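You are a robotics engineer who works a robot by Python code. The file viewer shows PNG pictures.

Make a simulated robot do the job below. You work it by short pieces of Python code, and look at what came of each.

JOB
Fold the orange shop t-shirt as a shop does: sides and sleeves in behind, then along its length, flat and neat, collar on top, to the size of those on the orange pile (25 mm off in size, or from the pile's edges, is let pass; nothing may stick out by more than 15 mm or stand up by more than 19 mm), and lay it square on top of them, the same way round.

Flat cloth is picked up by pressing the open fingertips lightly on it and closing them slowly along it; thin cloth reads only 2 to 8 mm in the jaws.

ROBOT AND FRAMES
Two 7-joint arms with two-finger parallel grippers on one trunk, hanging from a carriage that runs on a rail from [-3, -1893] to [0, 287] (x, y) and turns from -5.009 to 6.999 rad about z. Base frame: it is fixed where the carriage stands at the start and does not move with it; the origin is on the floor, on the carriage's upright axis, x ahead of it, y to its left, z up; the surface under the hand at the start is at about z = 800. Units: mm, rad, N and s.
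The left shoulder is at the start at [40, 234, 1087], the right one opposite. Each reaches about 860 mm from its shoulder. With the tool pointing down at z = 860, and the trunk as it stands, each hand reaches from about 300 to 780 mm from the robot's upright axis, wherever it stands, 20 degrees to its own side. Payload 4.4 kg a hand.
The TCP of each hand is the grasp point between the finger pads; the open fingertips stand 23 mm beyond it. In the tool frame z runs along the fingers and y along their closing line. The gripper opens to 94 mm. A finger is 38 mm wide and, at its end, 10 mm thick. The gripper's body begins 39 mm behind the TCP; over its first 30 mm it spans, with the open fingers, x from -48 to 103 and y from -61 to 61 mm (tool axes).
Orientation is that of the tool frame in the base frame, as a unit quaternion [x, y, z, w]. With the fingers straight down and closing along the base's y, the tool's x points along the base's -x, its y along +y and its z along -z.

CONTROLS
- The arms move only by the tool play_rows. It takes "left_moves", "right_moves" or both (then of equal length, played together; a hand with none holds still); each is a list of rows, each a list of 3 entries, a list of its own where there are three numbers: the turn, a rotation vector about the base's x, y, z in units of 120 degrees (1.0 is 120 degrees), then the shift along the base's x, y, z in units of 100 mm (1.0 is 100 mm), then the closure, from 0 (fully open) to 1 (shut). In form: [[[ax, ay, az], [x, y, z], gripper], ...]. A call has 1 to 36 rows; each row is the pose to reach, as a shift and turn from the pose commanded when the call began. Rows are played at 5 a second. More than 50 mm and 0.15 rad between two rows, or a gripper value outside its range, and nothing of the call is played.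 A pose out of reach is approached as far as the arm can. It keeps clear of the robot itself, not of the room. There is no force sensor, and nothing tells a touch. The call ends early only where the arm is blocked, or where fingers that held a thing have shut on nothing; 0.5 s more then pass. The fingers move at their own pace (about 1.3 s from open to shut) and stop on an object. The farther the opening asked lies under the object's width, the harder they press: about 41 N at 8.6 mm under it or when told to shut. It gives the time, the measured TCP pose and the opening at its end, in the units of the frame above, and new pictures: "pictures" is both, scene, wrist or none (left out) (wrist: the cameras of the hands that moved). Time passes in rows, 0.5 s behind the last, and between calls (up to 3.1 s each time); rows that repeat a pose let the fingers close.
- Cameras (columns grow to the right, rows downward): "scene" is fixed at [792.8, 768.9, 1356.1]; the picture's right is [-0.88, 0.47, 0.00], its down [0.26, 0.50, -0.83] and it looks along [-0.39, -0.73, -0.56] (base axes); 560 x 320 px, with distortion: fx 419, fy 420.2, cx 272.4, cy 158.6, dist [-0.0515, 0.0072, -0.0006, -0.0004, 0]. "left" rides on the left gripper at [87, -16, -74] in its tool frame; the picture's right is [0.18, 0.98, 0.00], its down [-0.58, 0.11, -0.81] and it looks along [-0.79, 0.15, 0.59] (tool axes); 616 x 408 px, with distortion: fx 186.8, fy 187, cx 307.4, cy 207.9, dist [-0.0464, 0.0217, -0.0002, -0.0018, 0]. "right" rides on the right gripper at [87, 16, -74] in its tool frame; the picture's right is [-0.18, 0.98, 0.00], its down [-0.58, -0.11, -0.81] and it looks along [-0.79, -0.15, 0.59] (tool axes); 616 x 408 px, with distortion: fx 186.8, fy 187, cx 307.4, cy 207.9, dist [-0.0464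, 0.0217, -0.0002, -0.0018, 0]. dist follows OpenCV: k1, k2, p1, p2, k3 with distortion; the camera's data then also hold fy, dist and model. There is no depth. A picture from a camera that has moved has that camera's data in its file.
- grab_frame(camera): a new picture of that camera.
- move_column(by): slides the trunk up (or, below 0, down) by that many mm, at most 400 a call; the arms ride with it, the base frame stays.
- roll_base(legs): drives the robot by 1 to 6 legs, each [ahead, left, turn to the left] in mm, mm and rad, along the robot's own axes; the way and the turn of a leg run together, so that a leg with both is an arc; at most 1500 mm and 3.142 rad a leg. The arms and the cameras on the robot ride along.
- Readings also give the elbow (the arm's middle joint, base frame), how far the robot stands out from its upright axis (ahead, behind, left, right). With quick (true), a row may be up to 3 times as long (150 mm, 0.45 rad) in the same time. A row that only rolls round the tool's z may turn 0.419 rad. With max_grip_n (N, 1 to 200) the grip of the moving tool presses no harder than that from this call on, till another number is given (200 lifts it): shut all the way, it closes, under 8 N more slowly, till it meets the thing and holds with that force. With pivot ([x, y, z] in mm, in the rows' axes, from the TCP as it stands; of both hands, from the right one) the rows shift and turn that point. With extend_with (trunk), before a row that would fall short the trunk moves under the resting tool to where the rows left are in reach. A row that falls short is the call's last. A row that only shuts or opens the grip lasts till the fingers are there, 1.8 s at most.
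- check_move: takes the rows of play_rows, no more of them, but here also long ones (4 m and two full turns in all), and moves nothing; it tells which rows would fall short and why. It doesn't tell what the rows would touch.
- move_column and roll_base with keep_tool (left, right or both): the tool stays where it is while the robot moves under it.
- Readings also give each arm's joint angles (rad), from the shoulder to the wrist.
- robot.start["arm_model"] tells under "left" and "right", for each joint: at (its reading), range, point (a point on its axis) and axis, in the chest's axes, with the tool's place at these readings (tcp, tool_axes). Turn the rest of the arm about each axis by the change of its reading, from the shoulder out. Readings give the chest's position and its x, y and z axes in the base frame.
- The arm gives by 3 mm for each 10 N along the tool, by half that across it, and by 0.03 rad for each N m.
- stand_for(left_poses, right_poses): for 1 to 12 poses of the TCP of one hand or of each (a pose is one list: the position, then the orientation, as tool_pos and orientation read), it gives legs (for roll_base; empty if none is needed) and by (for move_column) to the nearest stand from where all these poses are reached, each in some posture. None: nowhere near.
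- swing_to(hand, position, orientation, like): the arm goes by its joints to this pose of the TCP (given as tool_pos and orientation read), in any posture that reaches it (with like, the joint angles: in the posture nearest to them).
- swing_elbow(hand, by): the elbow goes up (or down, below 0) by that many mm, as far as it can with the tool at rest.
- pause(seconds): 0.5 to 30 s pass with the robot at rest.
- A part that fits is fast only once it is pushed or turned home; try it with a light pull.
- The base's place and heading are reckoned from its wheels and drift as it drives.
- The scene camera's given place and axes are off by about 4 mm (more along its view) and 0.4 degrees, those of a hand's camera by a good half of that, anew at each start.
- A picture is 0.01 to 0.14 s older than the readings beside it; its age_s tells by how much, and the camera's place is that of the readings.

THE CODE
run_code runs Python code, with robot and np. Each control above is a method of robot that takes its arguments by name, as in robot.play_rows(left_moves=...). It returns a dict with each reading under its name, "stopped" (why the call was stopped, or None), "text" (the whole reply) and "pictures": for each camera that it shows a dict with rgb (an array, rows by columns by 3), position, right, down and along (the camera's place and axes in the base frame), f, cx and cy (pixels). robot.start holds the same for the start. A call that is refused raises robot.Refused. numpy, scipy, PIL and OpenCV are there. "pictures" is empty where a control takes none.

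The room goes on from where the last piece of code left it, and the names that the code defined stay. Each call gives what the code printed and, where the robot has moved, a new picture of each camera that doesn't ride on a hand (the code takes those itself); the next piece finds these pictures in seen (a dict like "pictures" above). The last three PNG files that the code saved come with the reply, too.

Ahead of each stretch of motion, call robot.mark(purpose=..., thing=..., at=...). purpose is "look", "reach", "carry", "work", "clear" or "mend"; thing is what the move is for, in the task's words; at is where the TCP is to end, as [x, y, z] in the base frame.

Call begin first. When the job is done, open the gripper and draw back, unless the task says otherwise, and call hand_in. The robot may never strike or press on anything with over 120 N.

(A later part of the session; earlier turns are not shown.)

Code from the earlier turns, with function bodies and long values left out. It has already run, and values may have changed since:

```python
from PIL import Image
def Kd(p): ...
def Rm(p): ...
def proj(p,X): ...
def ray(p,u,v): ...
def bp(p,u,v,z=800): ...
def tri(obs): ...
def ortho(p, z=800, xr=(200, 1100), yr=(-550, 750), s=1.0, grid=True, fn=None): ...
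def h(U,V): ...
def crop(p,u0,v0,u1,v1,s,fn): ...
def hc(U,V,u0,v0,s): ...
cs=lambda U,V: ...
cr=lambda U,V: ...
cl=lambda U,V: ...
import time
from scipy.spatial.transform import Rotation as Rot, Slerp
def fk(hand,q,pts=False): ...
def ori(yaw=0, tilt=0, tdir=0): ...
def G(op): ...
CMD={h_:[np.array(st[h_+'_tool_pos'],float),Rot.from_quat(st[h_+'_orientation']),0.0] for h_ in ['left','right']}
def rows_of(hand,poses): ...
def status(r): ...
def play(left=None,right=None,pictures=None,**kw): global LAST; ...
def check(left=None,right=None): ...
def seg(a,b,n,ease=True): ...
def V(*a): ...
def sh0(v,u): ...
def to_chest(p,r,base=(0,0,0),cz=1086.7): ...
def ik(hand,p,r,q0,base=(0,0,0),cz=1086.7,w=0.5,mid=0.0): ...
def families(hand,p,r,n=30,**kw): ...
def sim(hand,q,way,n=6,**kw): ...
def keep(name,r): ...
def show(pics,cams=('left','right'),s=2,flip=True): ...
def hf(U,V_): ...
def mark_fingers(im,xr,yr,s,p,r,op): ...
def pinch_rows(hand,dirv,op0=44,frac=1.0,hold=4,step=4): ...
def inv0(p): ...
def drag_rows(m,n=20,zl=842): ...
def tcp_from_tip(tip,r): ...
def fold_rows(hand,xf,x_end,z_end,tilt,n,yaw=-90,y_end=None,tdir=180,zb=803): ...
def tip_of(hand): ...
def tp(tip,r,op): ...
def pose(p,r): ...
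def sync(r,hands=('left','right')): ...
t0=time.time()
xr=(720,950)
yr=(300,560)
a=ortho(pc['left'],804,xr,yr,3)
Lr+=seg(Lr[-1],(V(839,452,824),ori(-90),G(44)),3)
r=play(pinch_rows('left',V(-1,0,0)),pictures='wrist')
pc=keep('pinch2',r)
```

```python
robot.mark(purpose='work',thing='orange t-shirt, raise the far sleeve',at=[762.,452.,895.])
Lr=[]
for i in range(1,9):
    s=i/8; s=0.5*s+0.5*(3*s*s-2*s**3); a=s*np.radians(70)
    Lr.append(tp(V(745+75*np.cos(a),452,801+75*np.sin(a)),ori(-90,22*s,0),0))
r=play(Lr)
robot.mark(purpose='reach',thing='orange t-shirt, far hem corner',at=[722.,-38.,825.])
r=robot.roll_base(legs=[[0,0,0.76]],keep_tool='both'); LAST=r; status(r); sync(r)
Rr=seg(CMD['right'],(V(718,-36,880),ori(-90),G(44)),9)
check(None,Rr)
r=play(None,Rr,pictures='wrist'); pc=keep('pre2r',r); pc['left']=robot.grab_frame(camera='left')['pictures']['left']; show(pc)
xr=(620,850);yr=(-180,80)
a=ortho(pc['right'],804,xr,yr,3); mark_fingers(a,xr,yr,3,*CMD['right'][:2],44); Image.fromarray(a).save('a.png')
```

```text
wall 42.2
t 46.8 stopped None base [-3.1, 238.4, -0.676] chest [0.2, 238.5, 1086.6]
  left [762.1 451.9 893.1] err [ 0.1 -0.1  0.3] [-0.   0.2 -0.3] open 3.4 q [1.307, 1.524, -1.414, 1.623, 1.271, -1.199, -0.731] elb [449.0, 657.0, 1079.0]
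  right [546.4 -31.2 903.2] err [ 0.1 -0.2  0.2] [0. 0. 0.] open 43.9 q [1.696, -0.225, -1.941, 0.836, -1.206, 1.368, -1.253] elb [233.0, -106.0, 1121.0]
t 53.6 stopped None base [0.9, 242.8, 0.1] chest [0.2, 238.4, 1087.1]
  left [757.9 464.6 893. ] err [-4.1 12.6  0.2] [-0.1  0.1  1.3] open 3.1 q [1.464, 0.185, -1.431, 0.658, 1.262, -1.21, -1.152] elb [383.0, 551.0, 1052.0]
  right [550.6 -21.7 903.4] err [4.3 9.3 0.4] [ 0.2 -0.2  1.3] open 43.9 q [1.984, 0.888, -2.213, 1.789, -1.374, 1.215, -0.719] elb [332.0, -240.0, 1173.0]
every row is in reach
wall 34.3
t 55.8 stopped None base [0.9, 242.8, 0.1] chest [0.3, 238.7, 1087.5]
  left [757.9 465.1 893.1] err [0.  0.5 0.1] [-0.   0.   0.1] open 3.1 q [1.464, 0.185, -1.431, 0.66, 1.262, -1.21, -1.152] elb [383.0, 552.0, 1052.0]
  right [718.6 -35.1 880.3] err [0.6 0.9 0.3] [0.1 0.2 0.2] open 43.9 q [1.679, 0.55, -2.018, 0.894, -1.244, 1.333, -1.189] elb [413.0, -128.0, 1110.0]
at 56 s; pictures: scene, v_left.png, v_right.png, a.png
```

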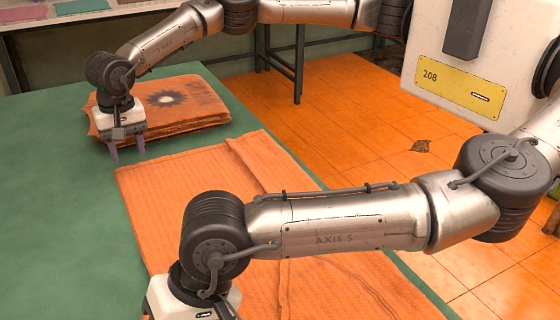

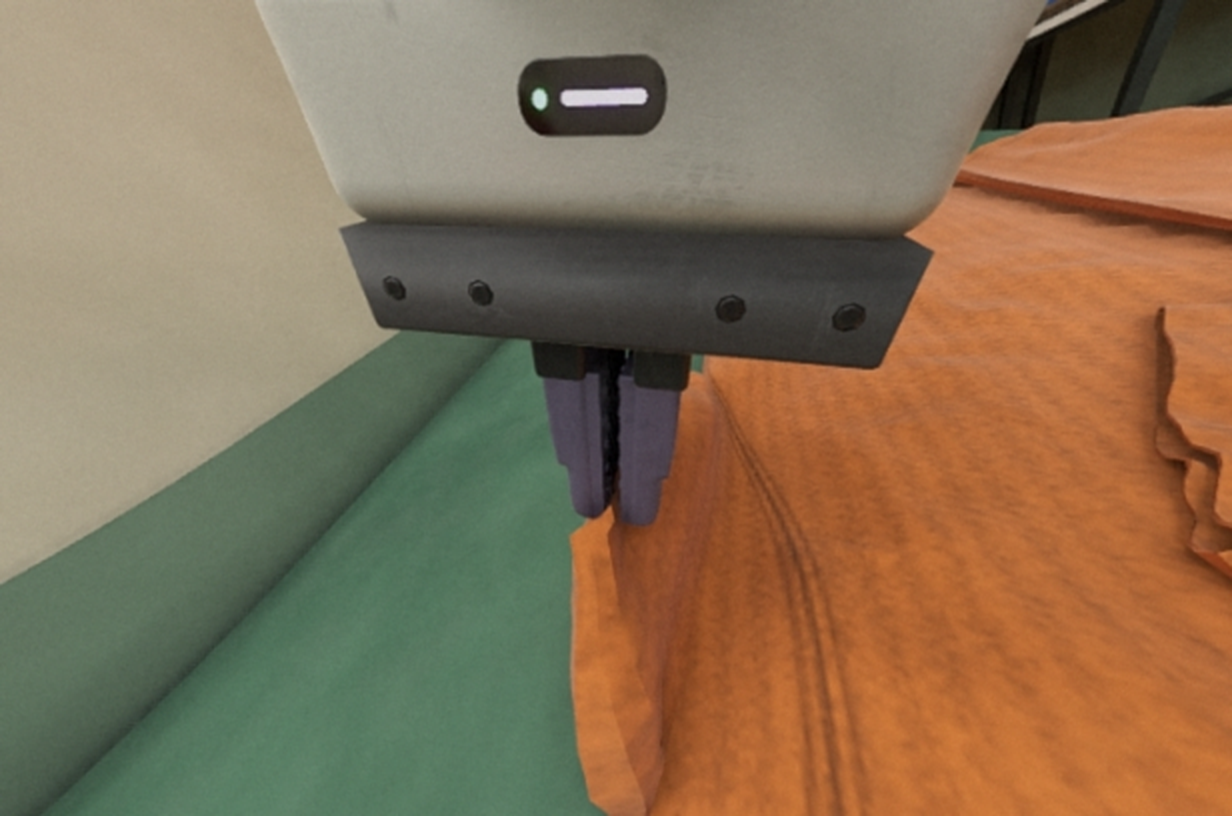

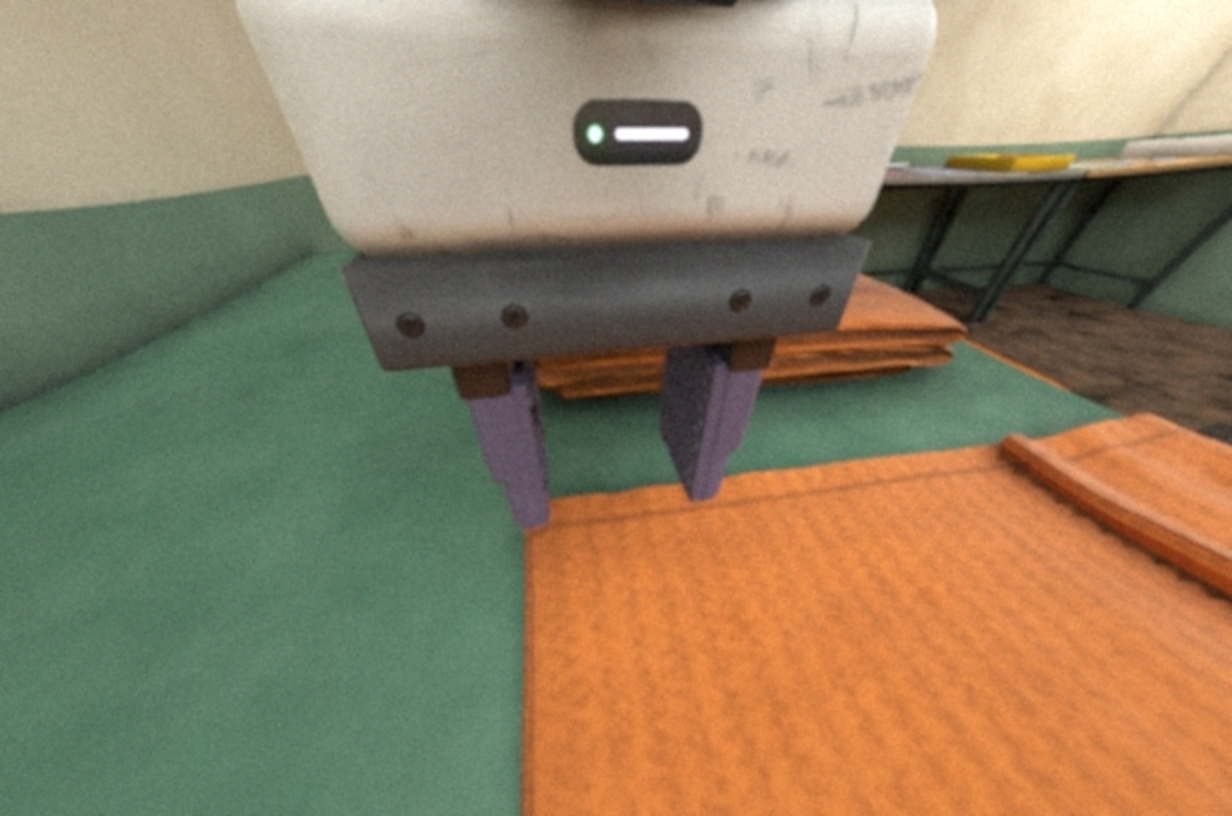

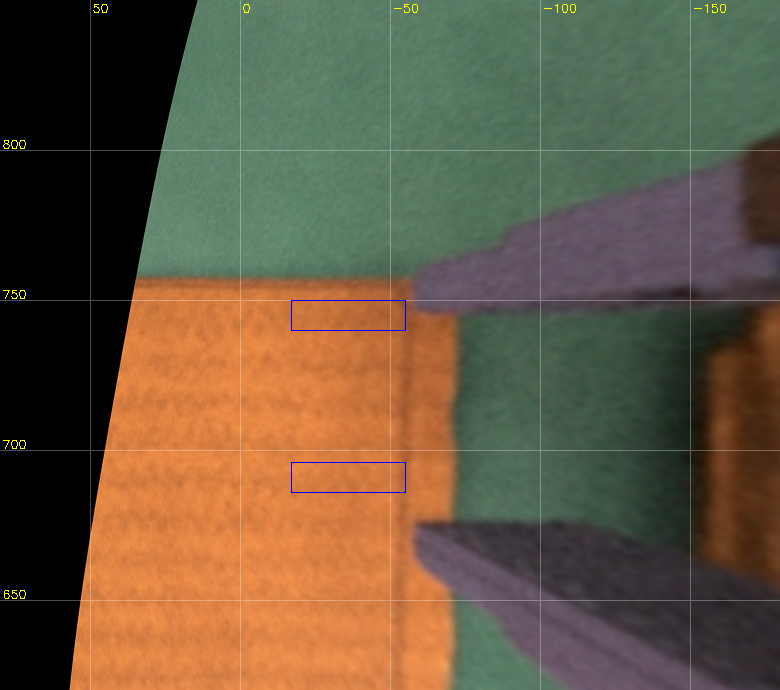

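```python
rr=ori(-90,2,180)
Rr=seg(CMD['right'],tp(V(737,-43,810),rr,44),5); Rr+=seg(Rr[-1],tp(V(737,-43,799.8),rr,44),3)
check(None,Rr)
r=play(None,Rr)
robot.mark(purpose='work',thing='orange t-shirt, pinch the far hem corner',at=[719.,-43.,825.])
r=play(None,pinch_rows('right',V(-1,0,0.035)),pictures='wrist'); pc=keep('pinch2r',r); show(pc,['right'])
```

```text
every row is in reach
wall 29.6
t 57.7 stopped None base [0.9, 242.8, 0.1] chest [0.4, 238.5, 1087.6]
  left [758.1 464.7 893.2] err [0.2 0.1 0.2] [-0.   0.   0.1] open 3.1 q [1.463, 0.185, -1.431, 0.66, 1.262, -1.21, -1.152] elb [383.0, 552.0, 1052.0]
  right [738.2 -43.1 824.6] err [ 0.4 -0.1  1.8] [-0.2  0.1  0.2] open 44.2 q [1.527, 0.417, -1.986, 0.564, -1.213, 1.347, -1.365] elb [428.0, -80.0, 1060.0]
wall 41.2
t 60.0 stopped None base [0.9, 242.8, 0.1] chest [0.6, 238.5, 1087.5]
  left [758.3 464.8 893.3] err [0.4 0.2 0.3] [-0.   0.   0.1] open 3.1 q [1.464, 0.185, -1.431, 0.66, 1.262, -1.21, -1.152] elb [383.0, 552.0, 1052.0]
  right [719.9 -43.2 825.8] err [ 1.1 -0.2  2.3] [0.  0.1 0.2] open 7.2 q [1.571, 0.511, -2.004, 0.78, -1.241, 1.306, -1.253] elb [418.0, -114.0, 1074.0]
at 60 s; pictures: scene, v_right.png
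```

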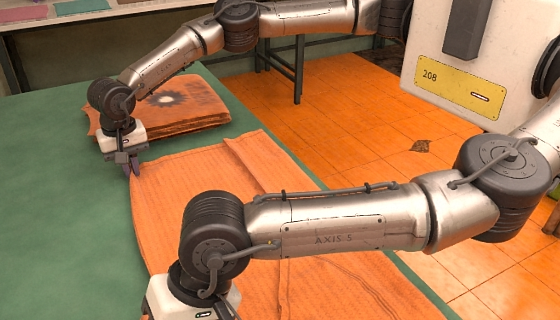

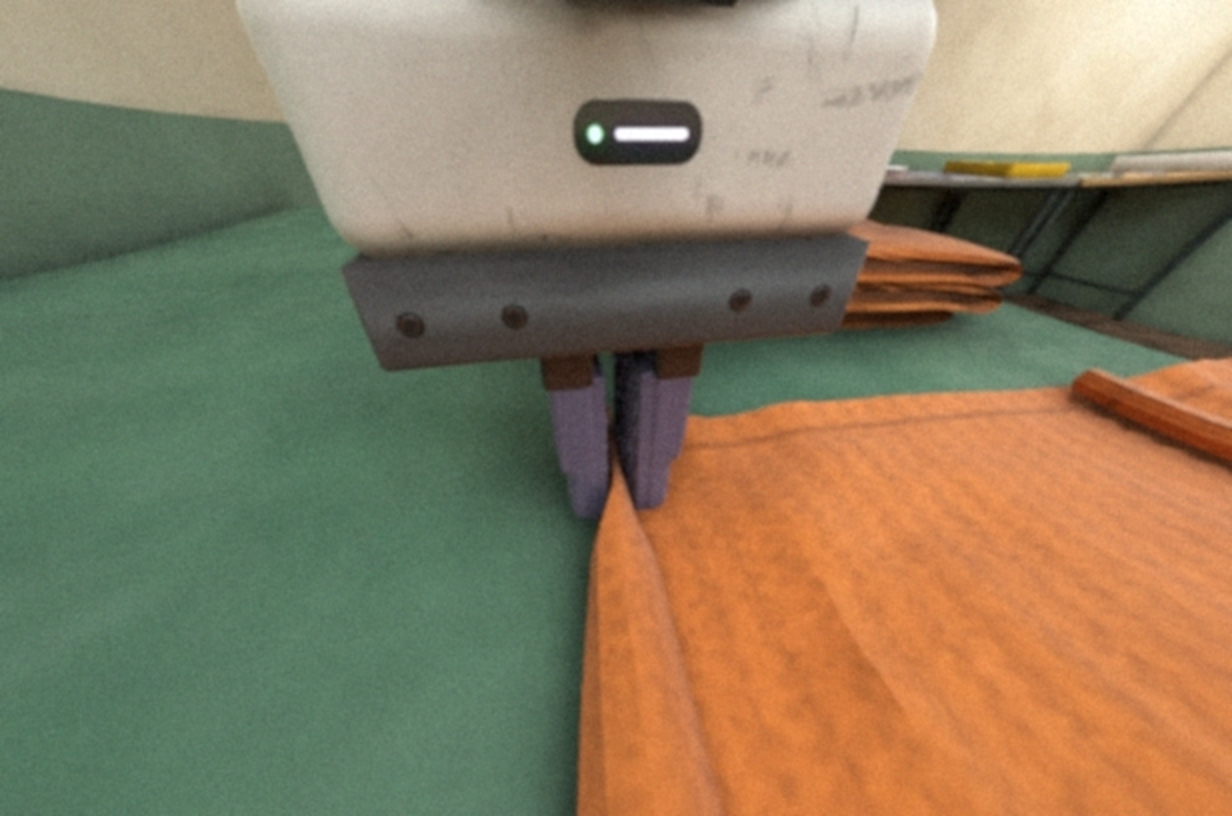

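```python
n=22
Rr=fold_rows('right',646,577,822,30,n,tdir=0,y_end=-42)
Rr=[(p,ori(-90,-2+32*(i+1)/n,0),g) for i,(p,q,g) in enumerate(Rr)]
t0_=tip_of('left'); ph0=np.arctan2(t0_[2]-803,t0_[0]-646); r0_=np.hypot(t0_[2]-803,t0_[0]-646); print(t0_,np.degrees(ph0),r0_)
ph1=np.pi-np.arcsin(25/171)
Lr=[]
for i in range(1,n+1):
    s=i/n; s=0.5*s+0.5*(3*s*s-2*s**3); ph=ph0+(ph1-ph0)*s
    k=1-0.09*np.sin(2*ph)**2 if ph<2.9 else 1-0.09*np.sin(2*ph)**2*(ph1-ph)/(ph1-2.9)
    w=min(1,s/0.3); rad=(1-w)*r0_+w*170*k
    Lr.append(tp(V(646+rad*np.cos(ph),t0_[1]+(454-t0_[1])*w,803+rad*np.sin(ph)),ori(-90,22+6*s,0),0))
for a,b in zip(Lr[::3],Rr[::3]): print(a[0].round(),b[0].round())
check(Lr,Rr)
robot.mark(purpose='work',thing='orange t-shirt, fold far side and sleeve in',at=Rr[-1][0].tolist())
r=play(Lr,Rr,pictures='both'); pc=keep('fold2',r); show(pc)
ortho(pc['scene'],810,(300,900),(-200,600),1.5,fn='a.png');
```

```text
[766.46076869 464.76258353 871.65317808] 29.679743902945138 138.65084079531024
[754. 464. 901.] [717. -43. 830.]
[733. 460. 934.] [706. -43. 853.]
[694. 455. 975.] [684. -43. 875.]
[629. 454. 994.] [653. -43. 892.]
[564. 454. 967.] [615. -42. 887.]
[518. 454. 925.] [589. -42. 870.]
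[484. 454. 884.] [571. -42. 855.]
[467. 454. 848.] [566. -42. 842.]
every row is in reach
wall 97.0
t 64.9 stopped None base [0.9, 242.8, 0.1] chest [0.3, 238.6, 1087.4]
  left [467.2 453.8 848.5] err [ 0.2 -0.2  0.3] [0.1 0.2 0.2] open 3.1 q [1.304, 0.812, -1.553, 2.159, 0.853, -1.386, -0.264] elb [260.0, 752.0, 1014.0]
  right [565.7 -41.5 842. ] err [0.2 0.5 0.1] [ 0.1  0.1 -0.1] open 4.1 q [1.785, 1.045, -2.162, 1.984, -2.189, 0.944, -0.265] elb [303.0, -279.1, 1115.0]
at 65 s; pictures: scene, v_left.png, v_right.png, a.png
```

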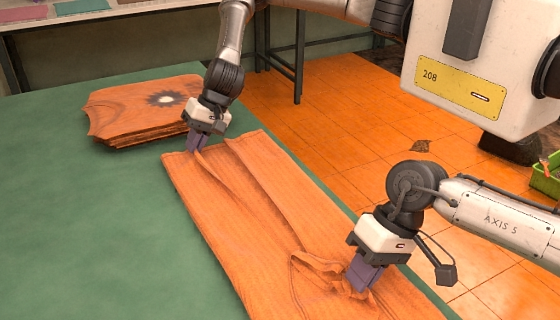

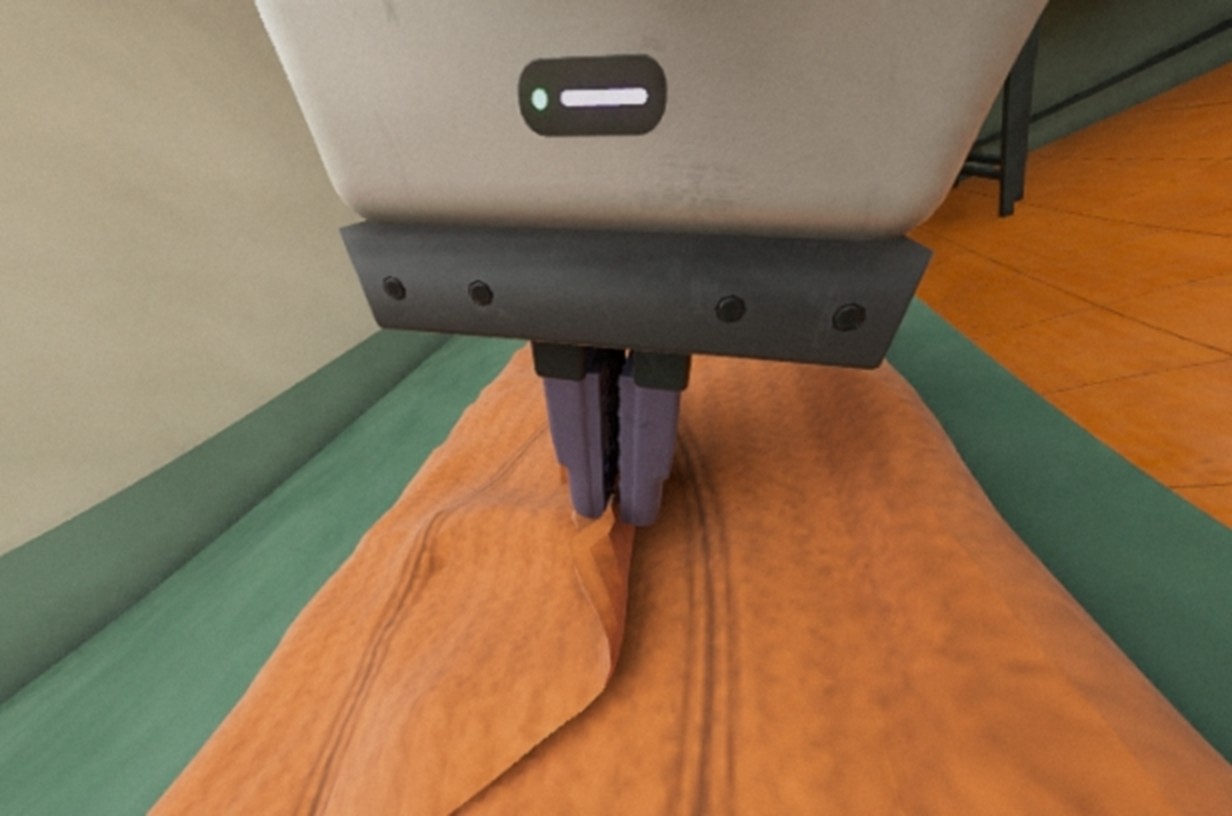

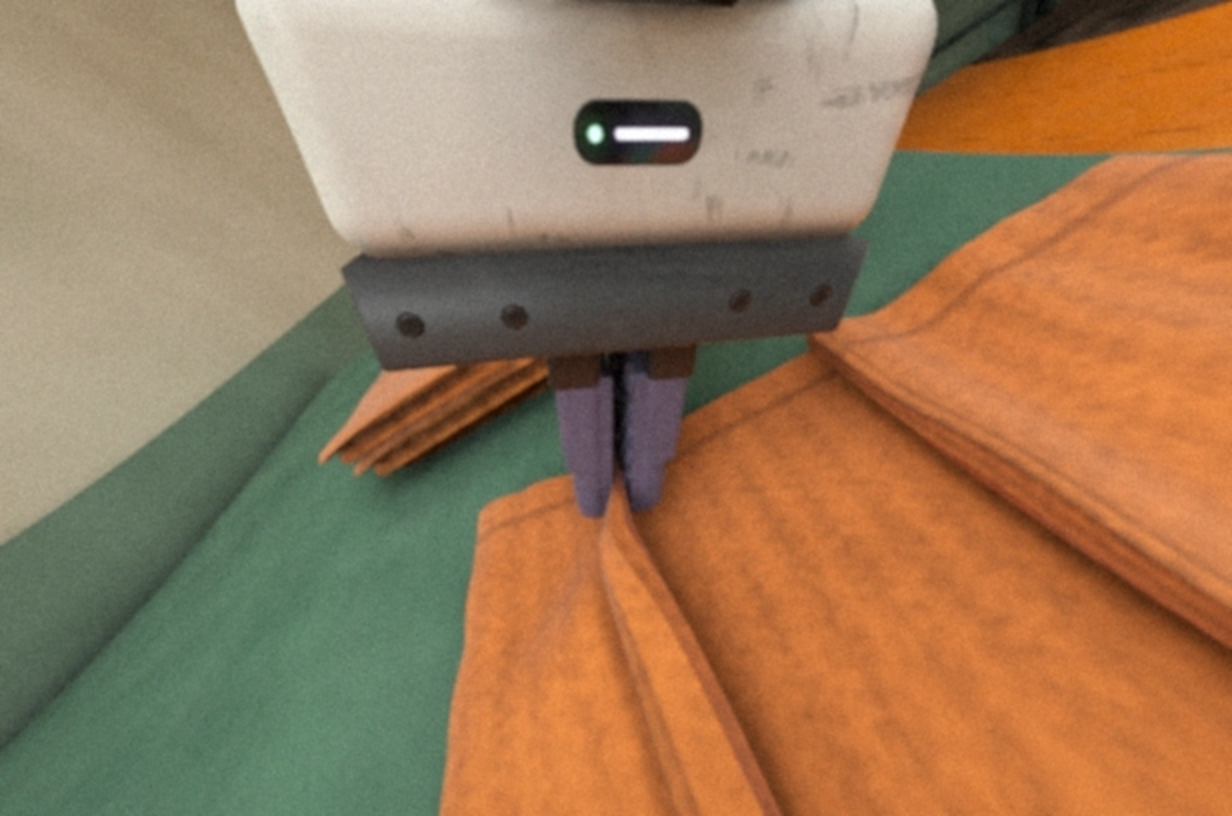

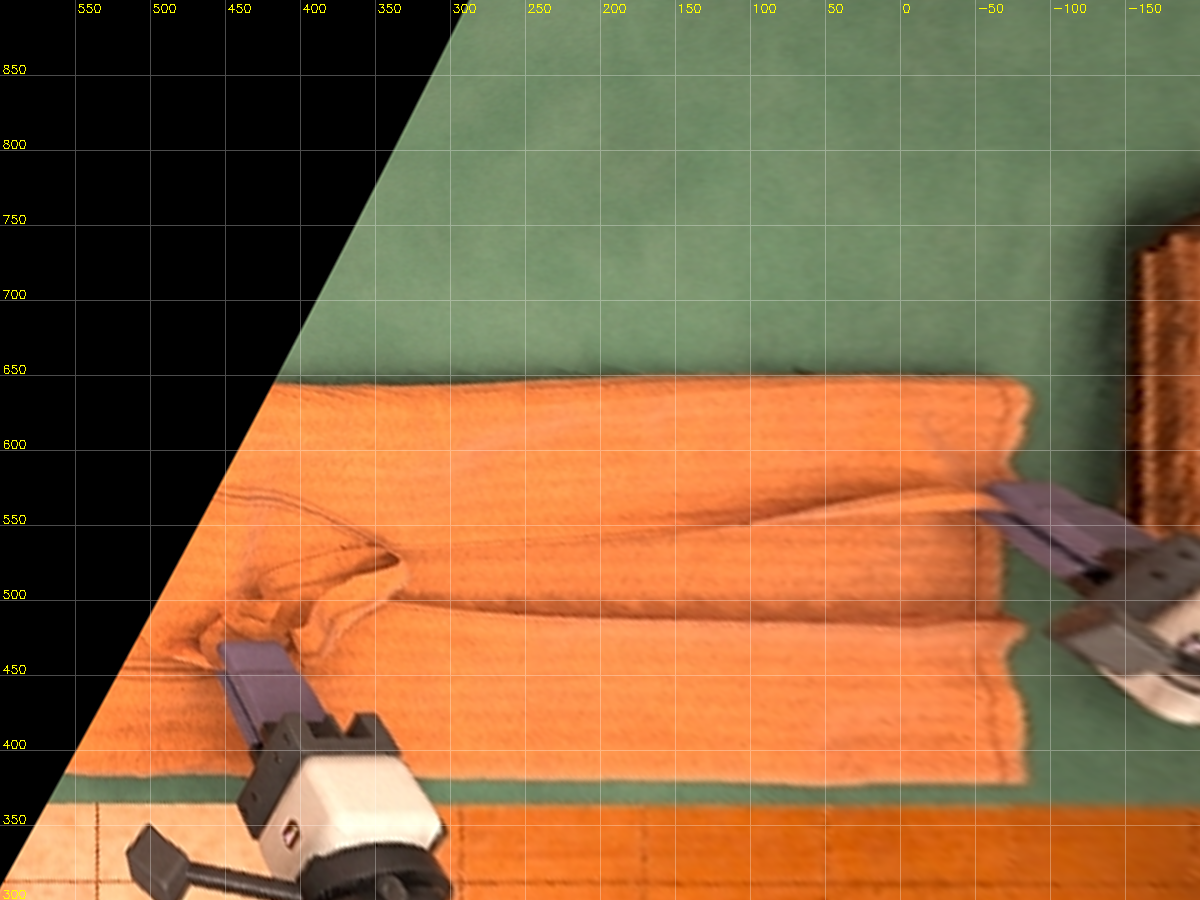

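```python
robot.mark(purpose='work',thing='orange t-shirt, let go and brush the far flap flat',at=[505.,-43.,838.])
Lr=seg(CMD['left'],tp(V(463,452,826),ori(-90,10,0),32),5,False)
Rr=seg(CMD['right'],tp(V(563,-43,821),ori(-90,10,0),32),5,False)
Lr=[(p,q,min(g,G(14))) for p,q,g in Lr];Rr=[(p,q,min(g,G(14))) for p,q,g in Rr]
Lr+=seg(Lr[-1],tp(V(458,450,820),ori(-90),30),2,False); Rr+=seg(Rr[-1],tp(V(560,-44,814),ori(-90),26),2,False)
Lr+=seg(Lr[-1],tp(V(400,448,821),ori(-90,6,180),26),7,False); Rr+=seg(Rr[-1],tp(V(515,-44,815),ori(-90,6,180),22),7,False)
Lr+=seg(Lr[-1],tp(V(400,440,920),ori(-90),44),5,False); Rr+=seg(Rr[-1],tp(V(525,-40,890),ori(-90),44),5,False)
check(Lr,Rr)
r=play(Lr,Rr,pictures='both'); pc=keep('sweep2',r); show(pc)
ortho(pc['scene'],810,(300,900),(-200,600),1.5,fn='a.png');
```

```text
every row is in reach
wall 56.3
t 69.2 stopped None base [0.9, 242.8, 0.1] chest [0.1, 238.6, 1087.6]
  left [400.  440.4 943.8] err [0.  0.4 0.8] [-0.2  0.   0.2] open 43.9 q [1.487, 0.771, -1.415, 2.166, 1.576, -1.684, -0.278] elb [280.0, 743.0, 1068.0]
  right [524.9 -39.8 913. ] err [-0.1  0.2  0. ] [ 0.2  0.1 -0. ] open 44.2 q [1.916, 1.016, -2.063, 1.883, -1.452, 1.33, -0.661] elb [306.0, -271.0, 1149.0]
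at 69 s; pictures: scene, v_left.png, v_right.png, a.png
```

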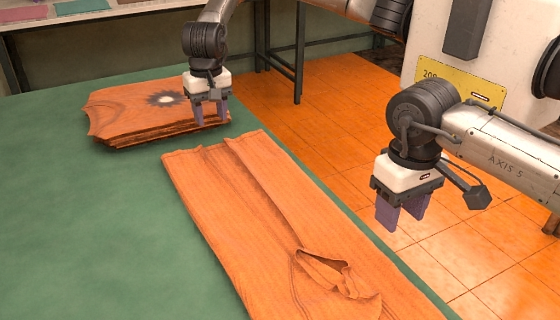

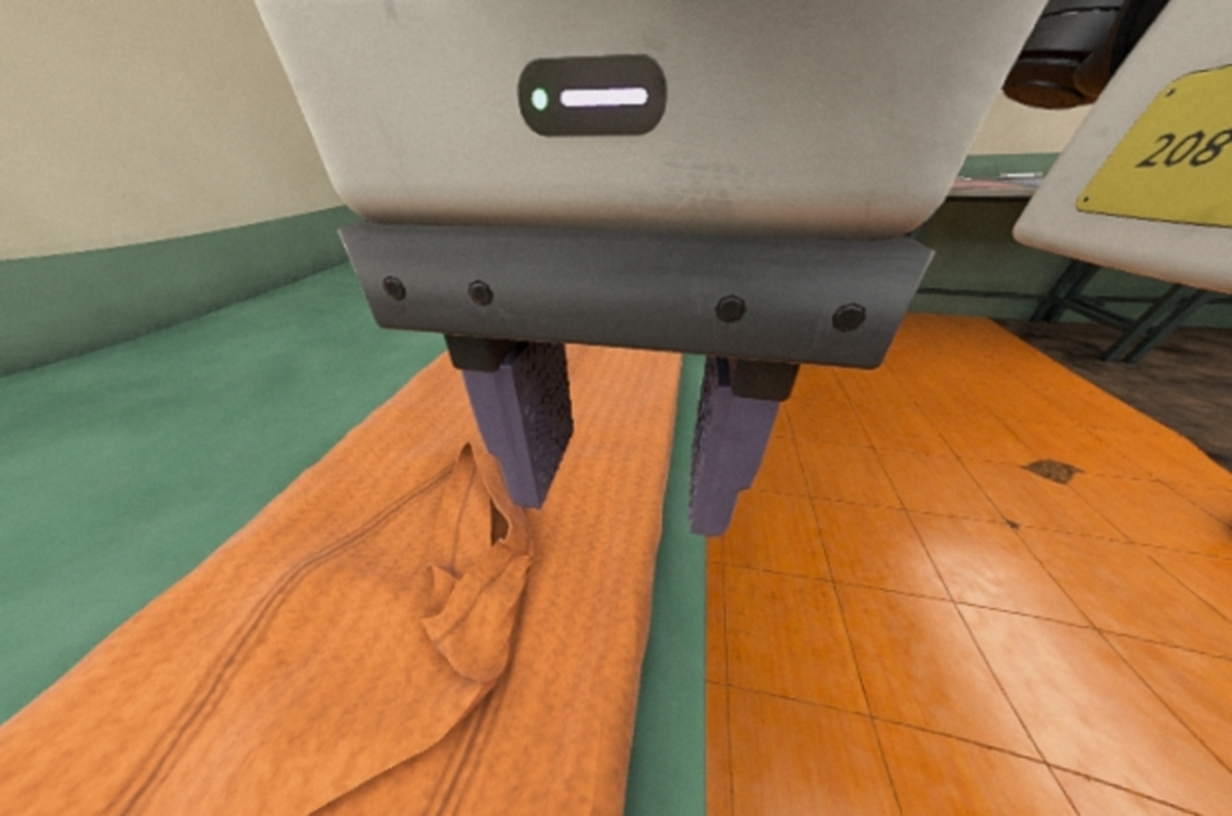

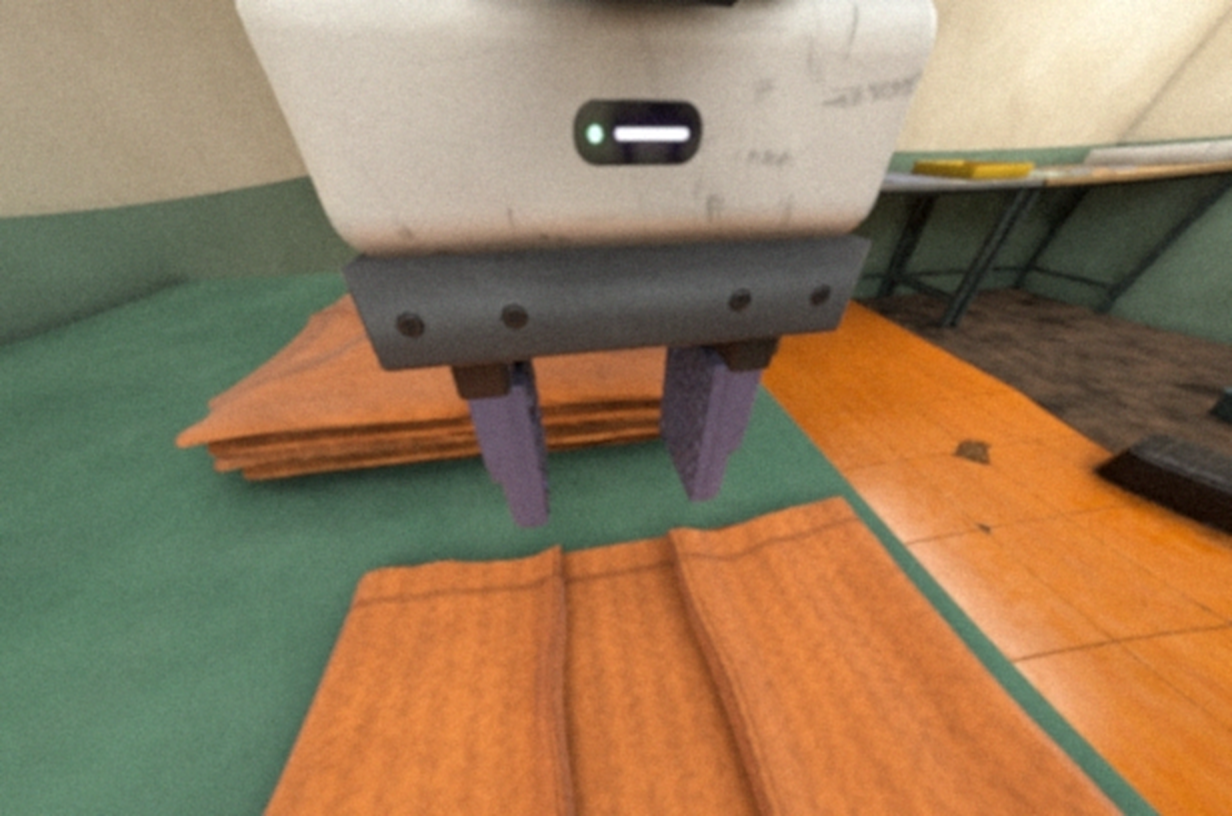

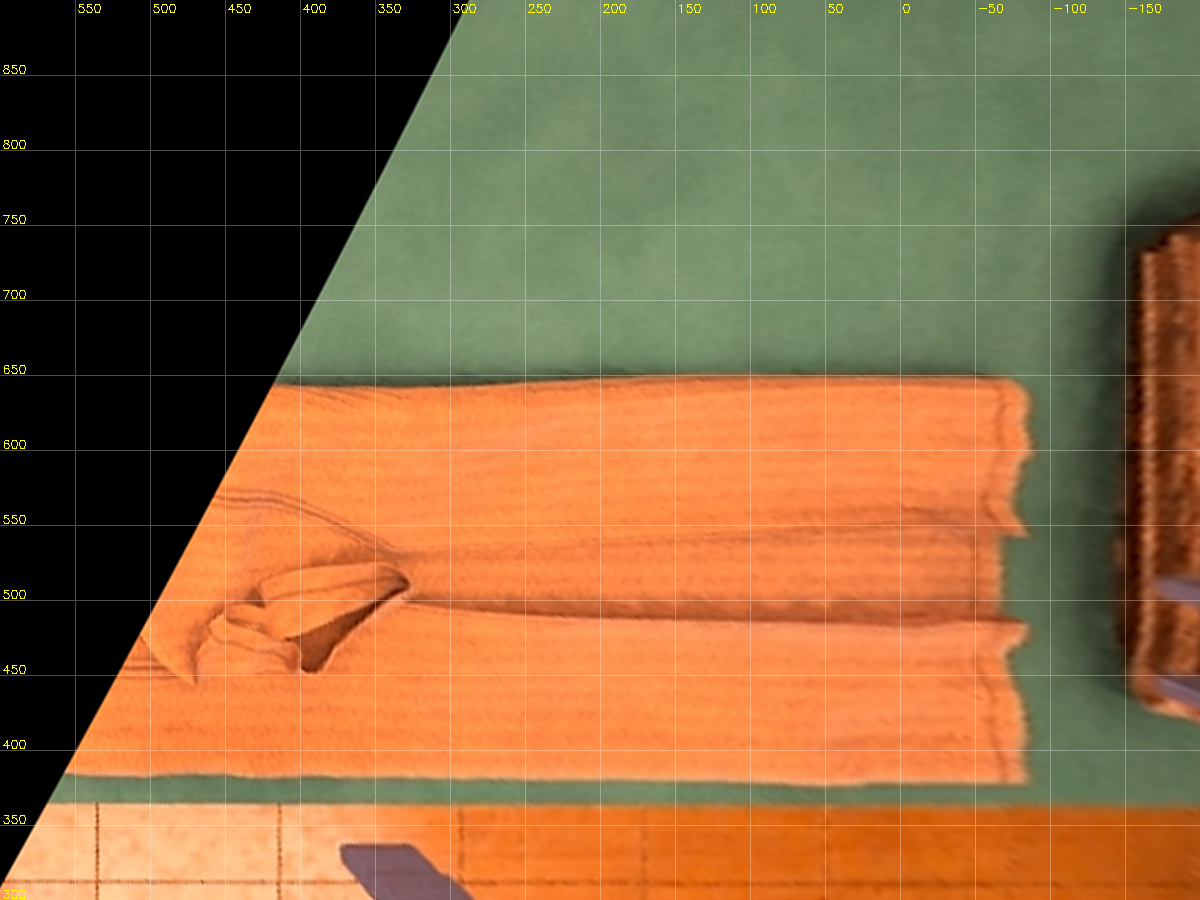

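```python
S2=pc['scene'];L2=pc['left']
crop(S2,270,230,410,320,9,'c1.png')
im=L2['rgb'][::-1,::-1][200:380,170:310]; Image.fromarray(im).resize((140*6,180*6),Image.BICUBIC).save('c2.png')
a=ortho(S2,820,(400,600),(300,540),3.5); b=ortho(L2,820,(400,600),(300,540),3.5); Image.fromarray(np.hstack([a,b])).save('a.png')
```

```text
at 69 s; pictures: c1.png, c2.png, a.png
```

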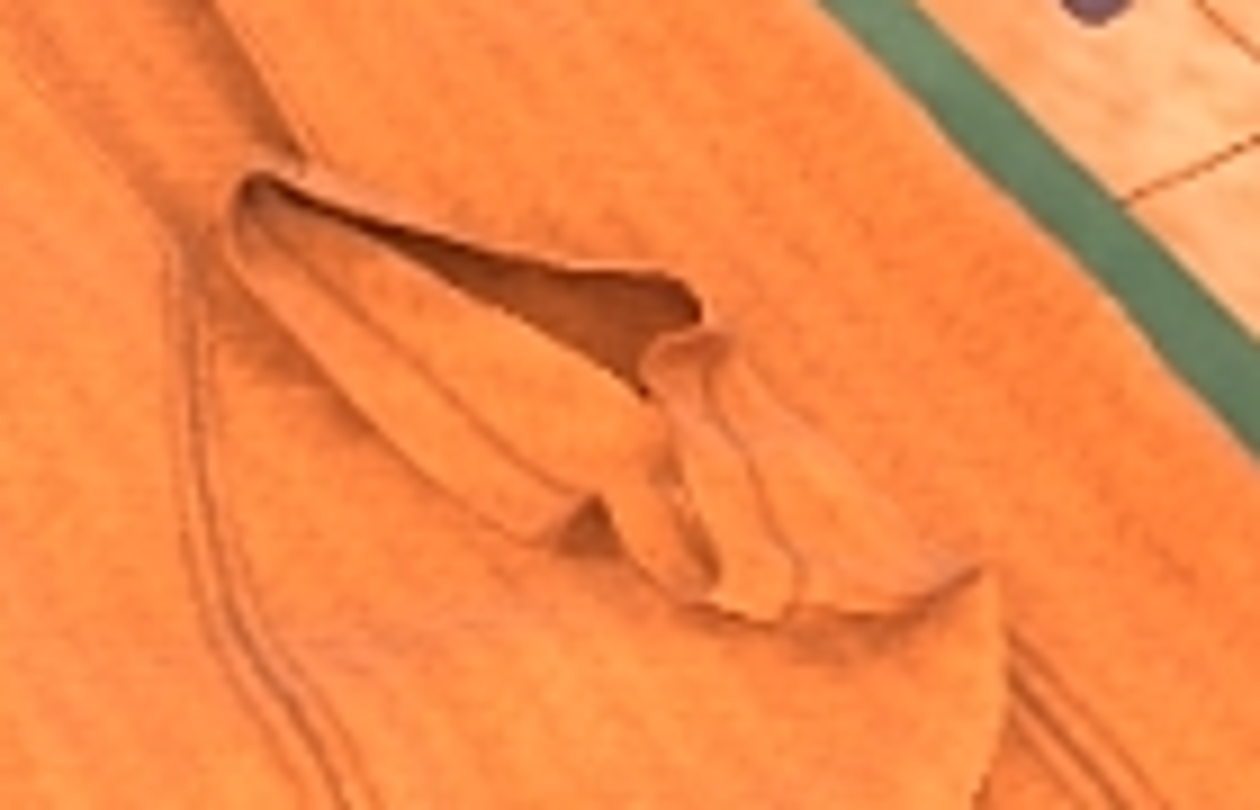

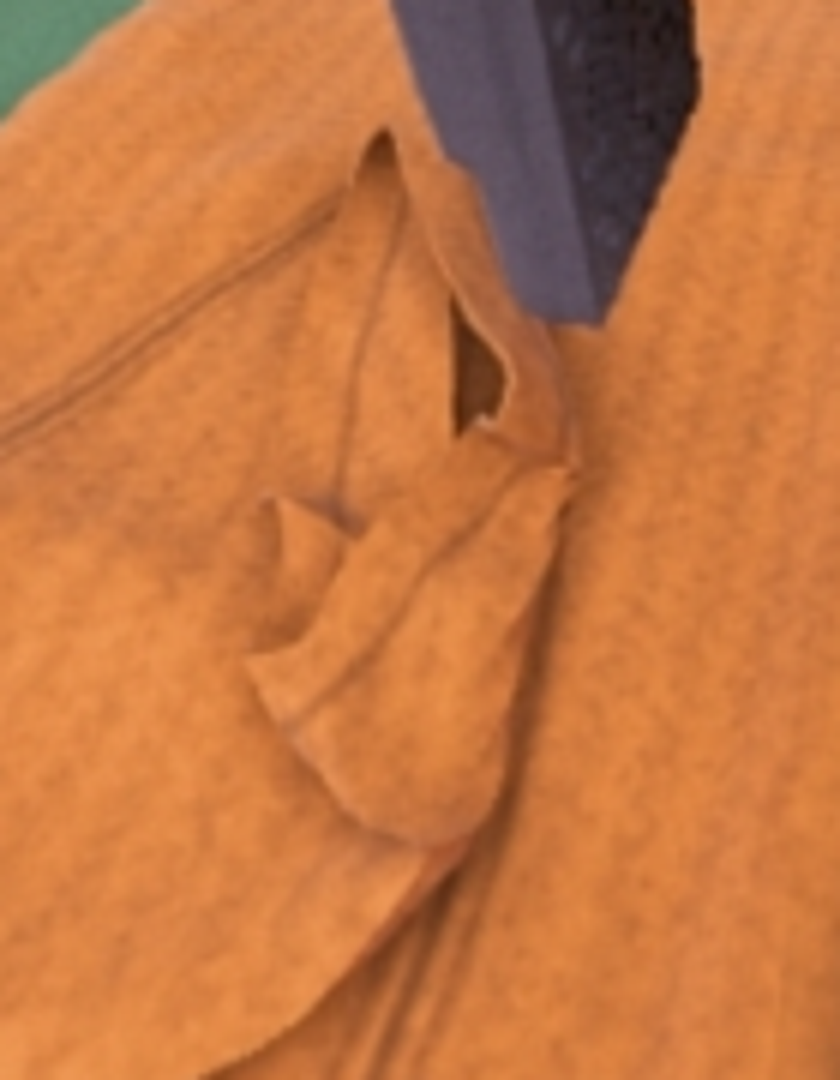

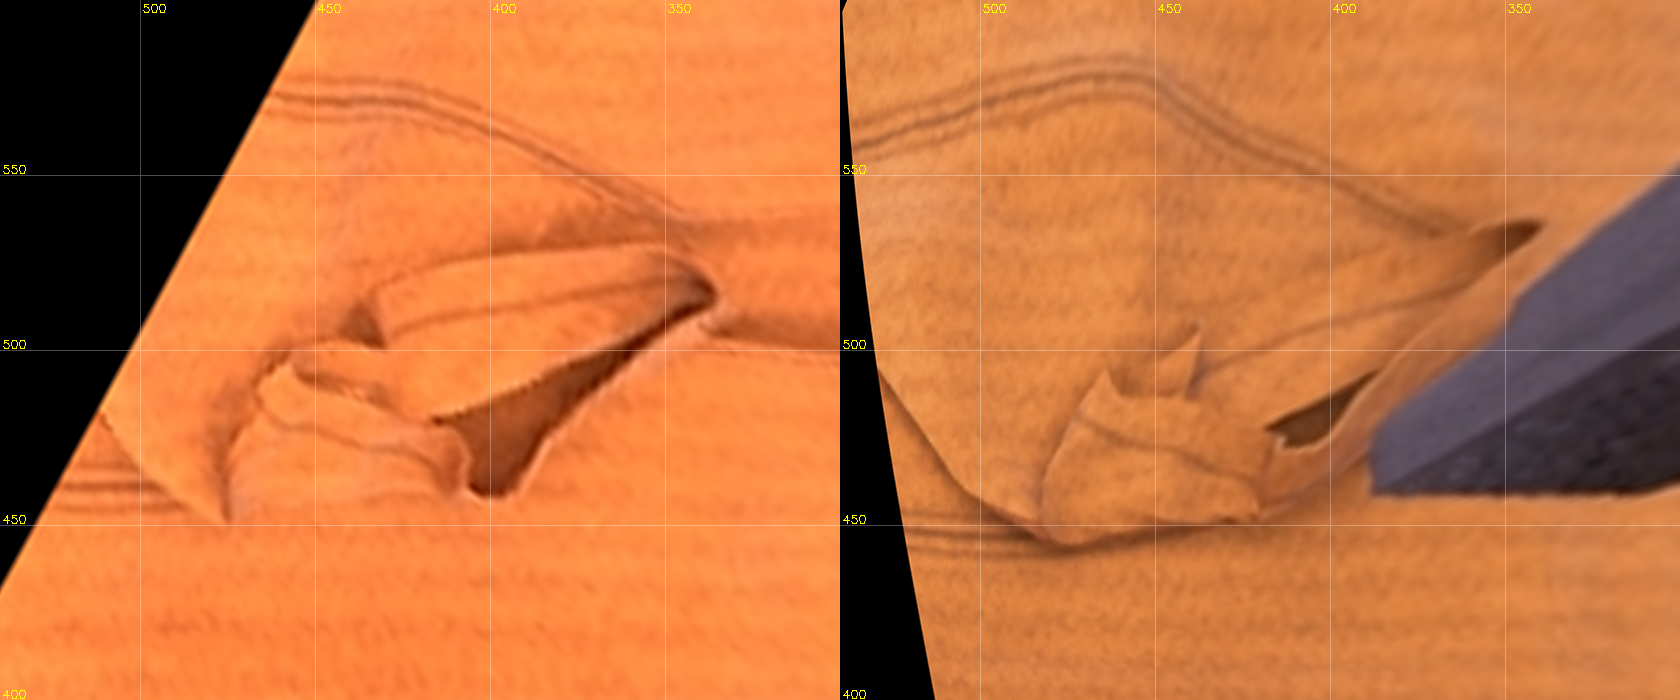

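```python
robot.mark(purpose='mend',thing='orange t-shirt, comb the far sleeve flat',at=[455.,380.,838.])
ry=ori(30)
Lr=seg(CMD['left'],tp(V(534,426,868),ry,66),16)
Lr+=seg(Lr[-1],tp(V(534,426,816),ry,66),5)
check(Lr)
r=play(Lr,pictures='both'); pc=keep('comb0',r); show(pc,['left'])
crop(pc['scene'],250,200,430,320,7,'c1.png')
```

```text
every row is in reach
Traceback (most recent call last):
  File "code29", line 7, in <module>
    r=play(Lr,pictures='both'); pc=keep('comb0',r); show(pc,['left'])
  File "code6", line 29, in play
    t0=time.time(); r=robot.play_rows(**a,**kw); LAST=r
                      ~~~~~~~~~~~~~~~^^^^^^^^^^
Refused: row 6 steps farther than a row can; nothing moved
at 69 s; pictures: scene
```

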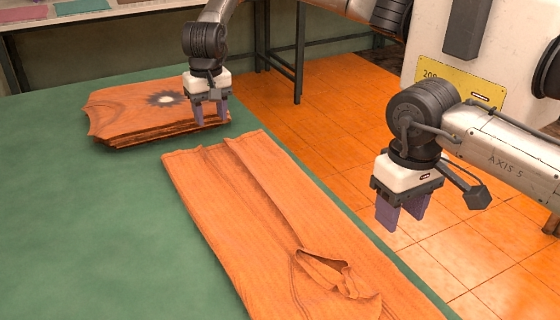

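```python
Lr=seg(CMD['left'],tp(V(534,426,868),ry,66),19)
Lr+=seg(Lr[-1],tp(V(534,426,816),ry,66),5)
r=play(Lr,pictures='both'); pc=keep('comb0',r); show(pc,['left'])
crop(pc['scene'],250,200,430,320,7,'c1.png')
```

```text
wall 12.0
t 74.5 stopped None base [0.9, 242.8, 0.1] chest [0.2, 238.6, 1087.1]
  left [533.6 426.1 839.4] err [-0.4  0.1  0.4] [-0.1  0.1  0. ] open 66.0 q [1.346, 0.552, -1.487, 1.63, 1.381, -1.546, 1.494] elb [325.0, 678.0, 1015.0]
  right [525.2 -39.9 913. ] err [0.2 0.1 0. ] [ 0.2  0.1 -0. ] open 44.2 q [1.916, 1.016, -2.063, 1.881, -1.452, 1.332, -0.663] elb [306.0, -271.0, 1148.0]
at 75 s; pictures: scene, v_left.png, c1.png
```

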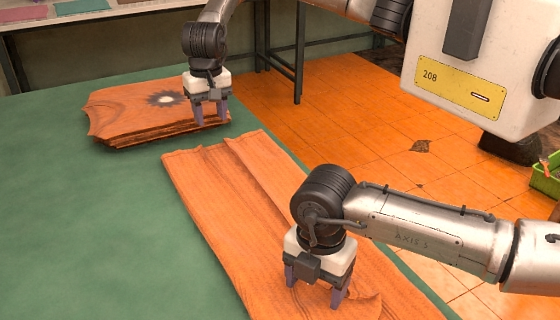

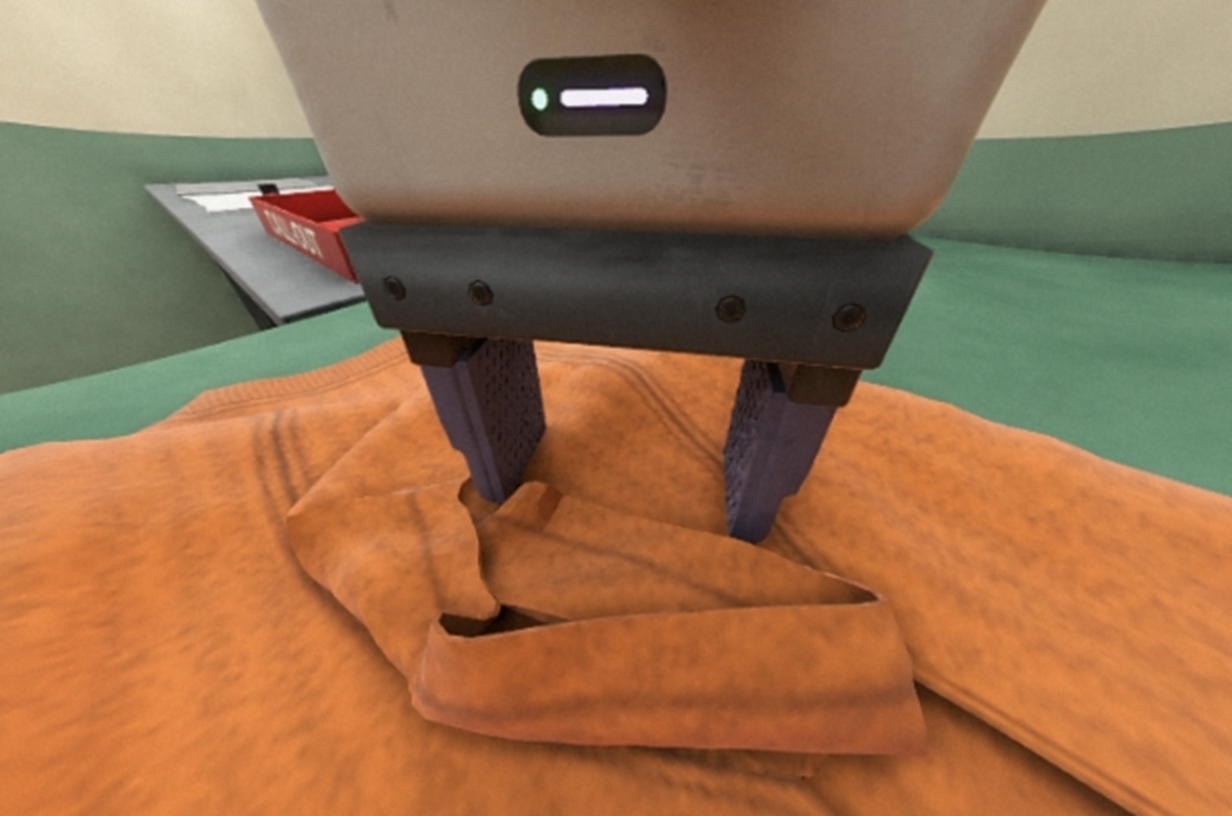

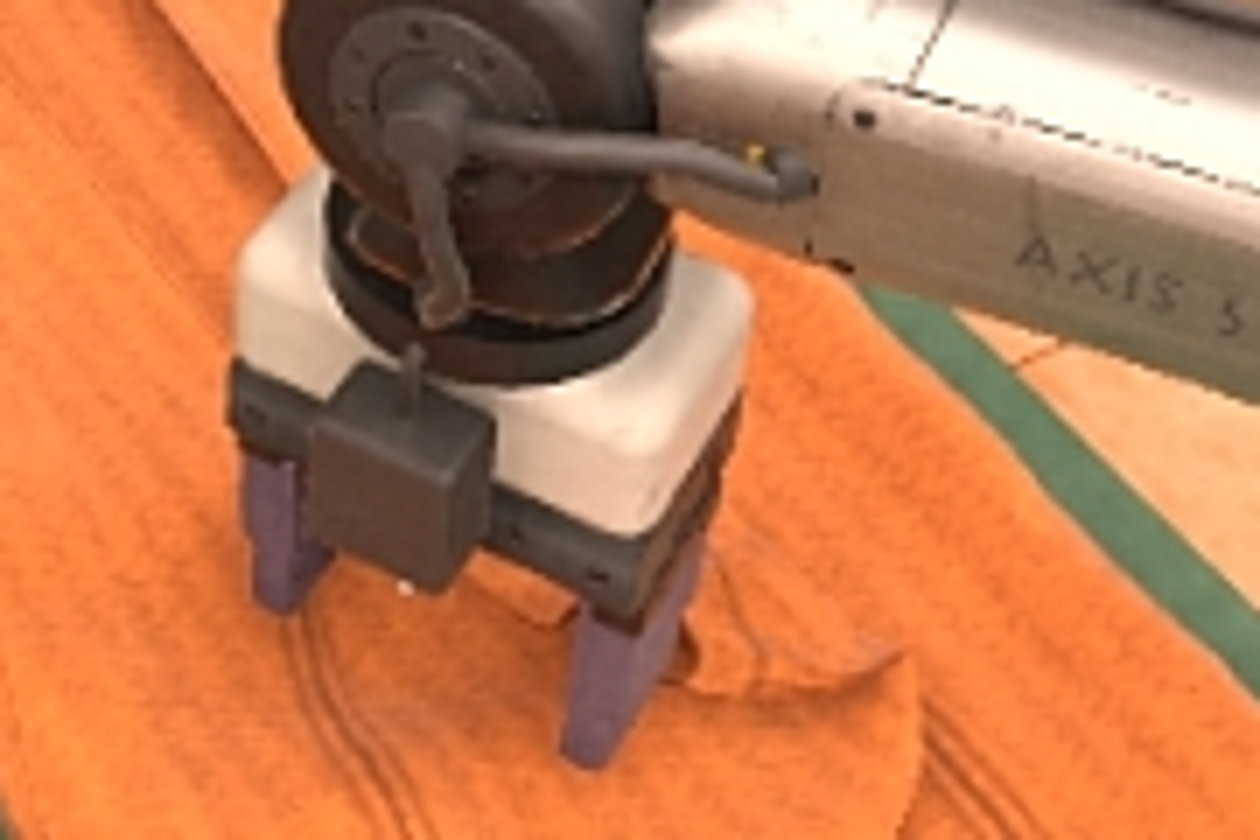

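```python
Lr=seg(CMD['left'],tp(V(526,423.5,814),ry,66),2,False)
Lr+=seg(Lr[-1],tp(V(450,400,814.5),ry,66),10,False)
Lr+=seg(Lr[-1],tp(V(440,385,900),ori(20),60),5,False)
r=play(Lr,pictures='both'); pc=keep('comb1',r); show(pc,['left'])
crop(pc['scene'],250,200,430,320,7,'c1.png')
ortho(pc['left'],815,(350,720),(250,680),2.5,fn='a.png');
```

```text
wall 49.6
t 78.5 stopped None base [0.9, 242.8, 0.1] chest [0.2, 238.5, 1087.9]
  left [439.7 385.  923.6] err [-0.3  0.   0.6] [-0.2 -0.2  0. ] open 60.0 q [1.438, 0.586, -1.415, 2.002, 1.501, -1.686, 1.651] elb [323.0, 689.0, 1049.0]
  right [525.1 -40.  913. ] err [0.1 0.  0. ] [ 0.2  0.1 -0. ] open 44.2 q [1.916, 1.016, -2.063, 1.881, -1.452, 1.33, -0.663] elb [306.0, -271.0, 1149.0]
at 79 s; pictures: scene, v_left.png, c1.png, a.png
```

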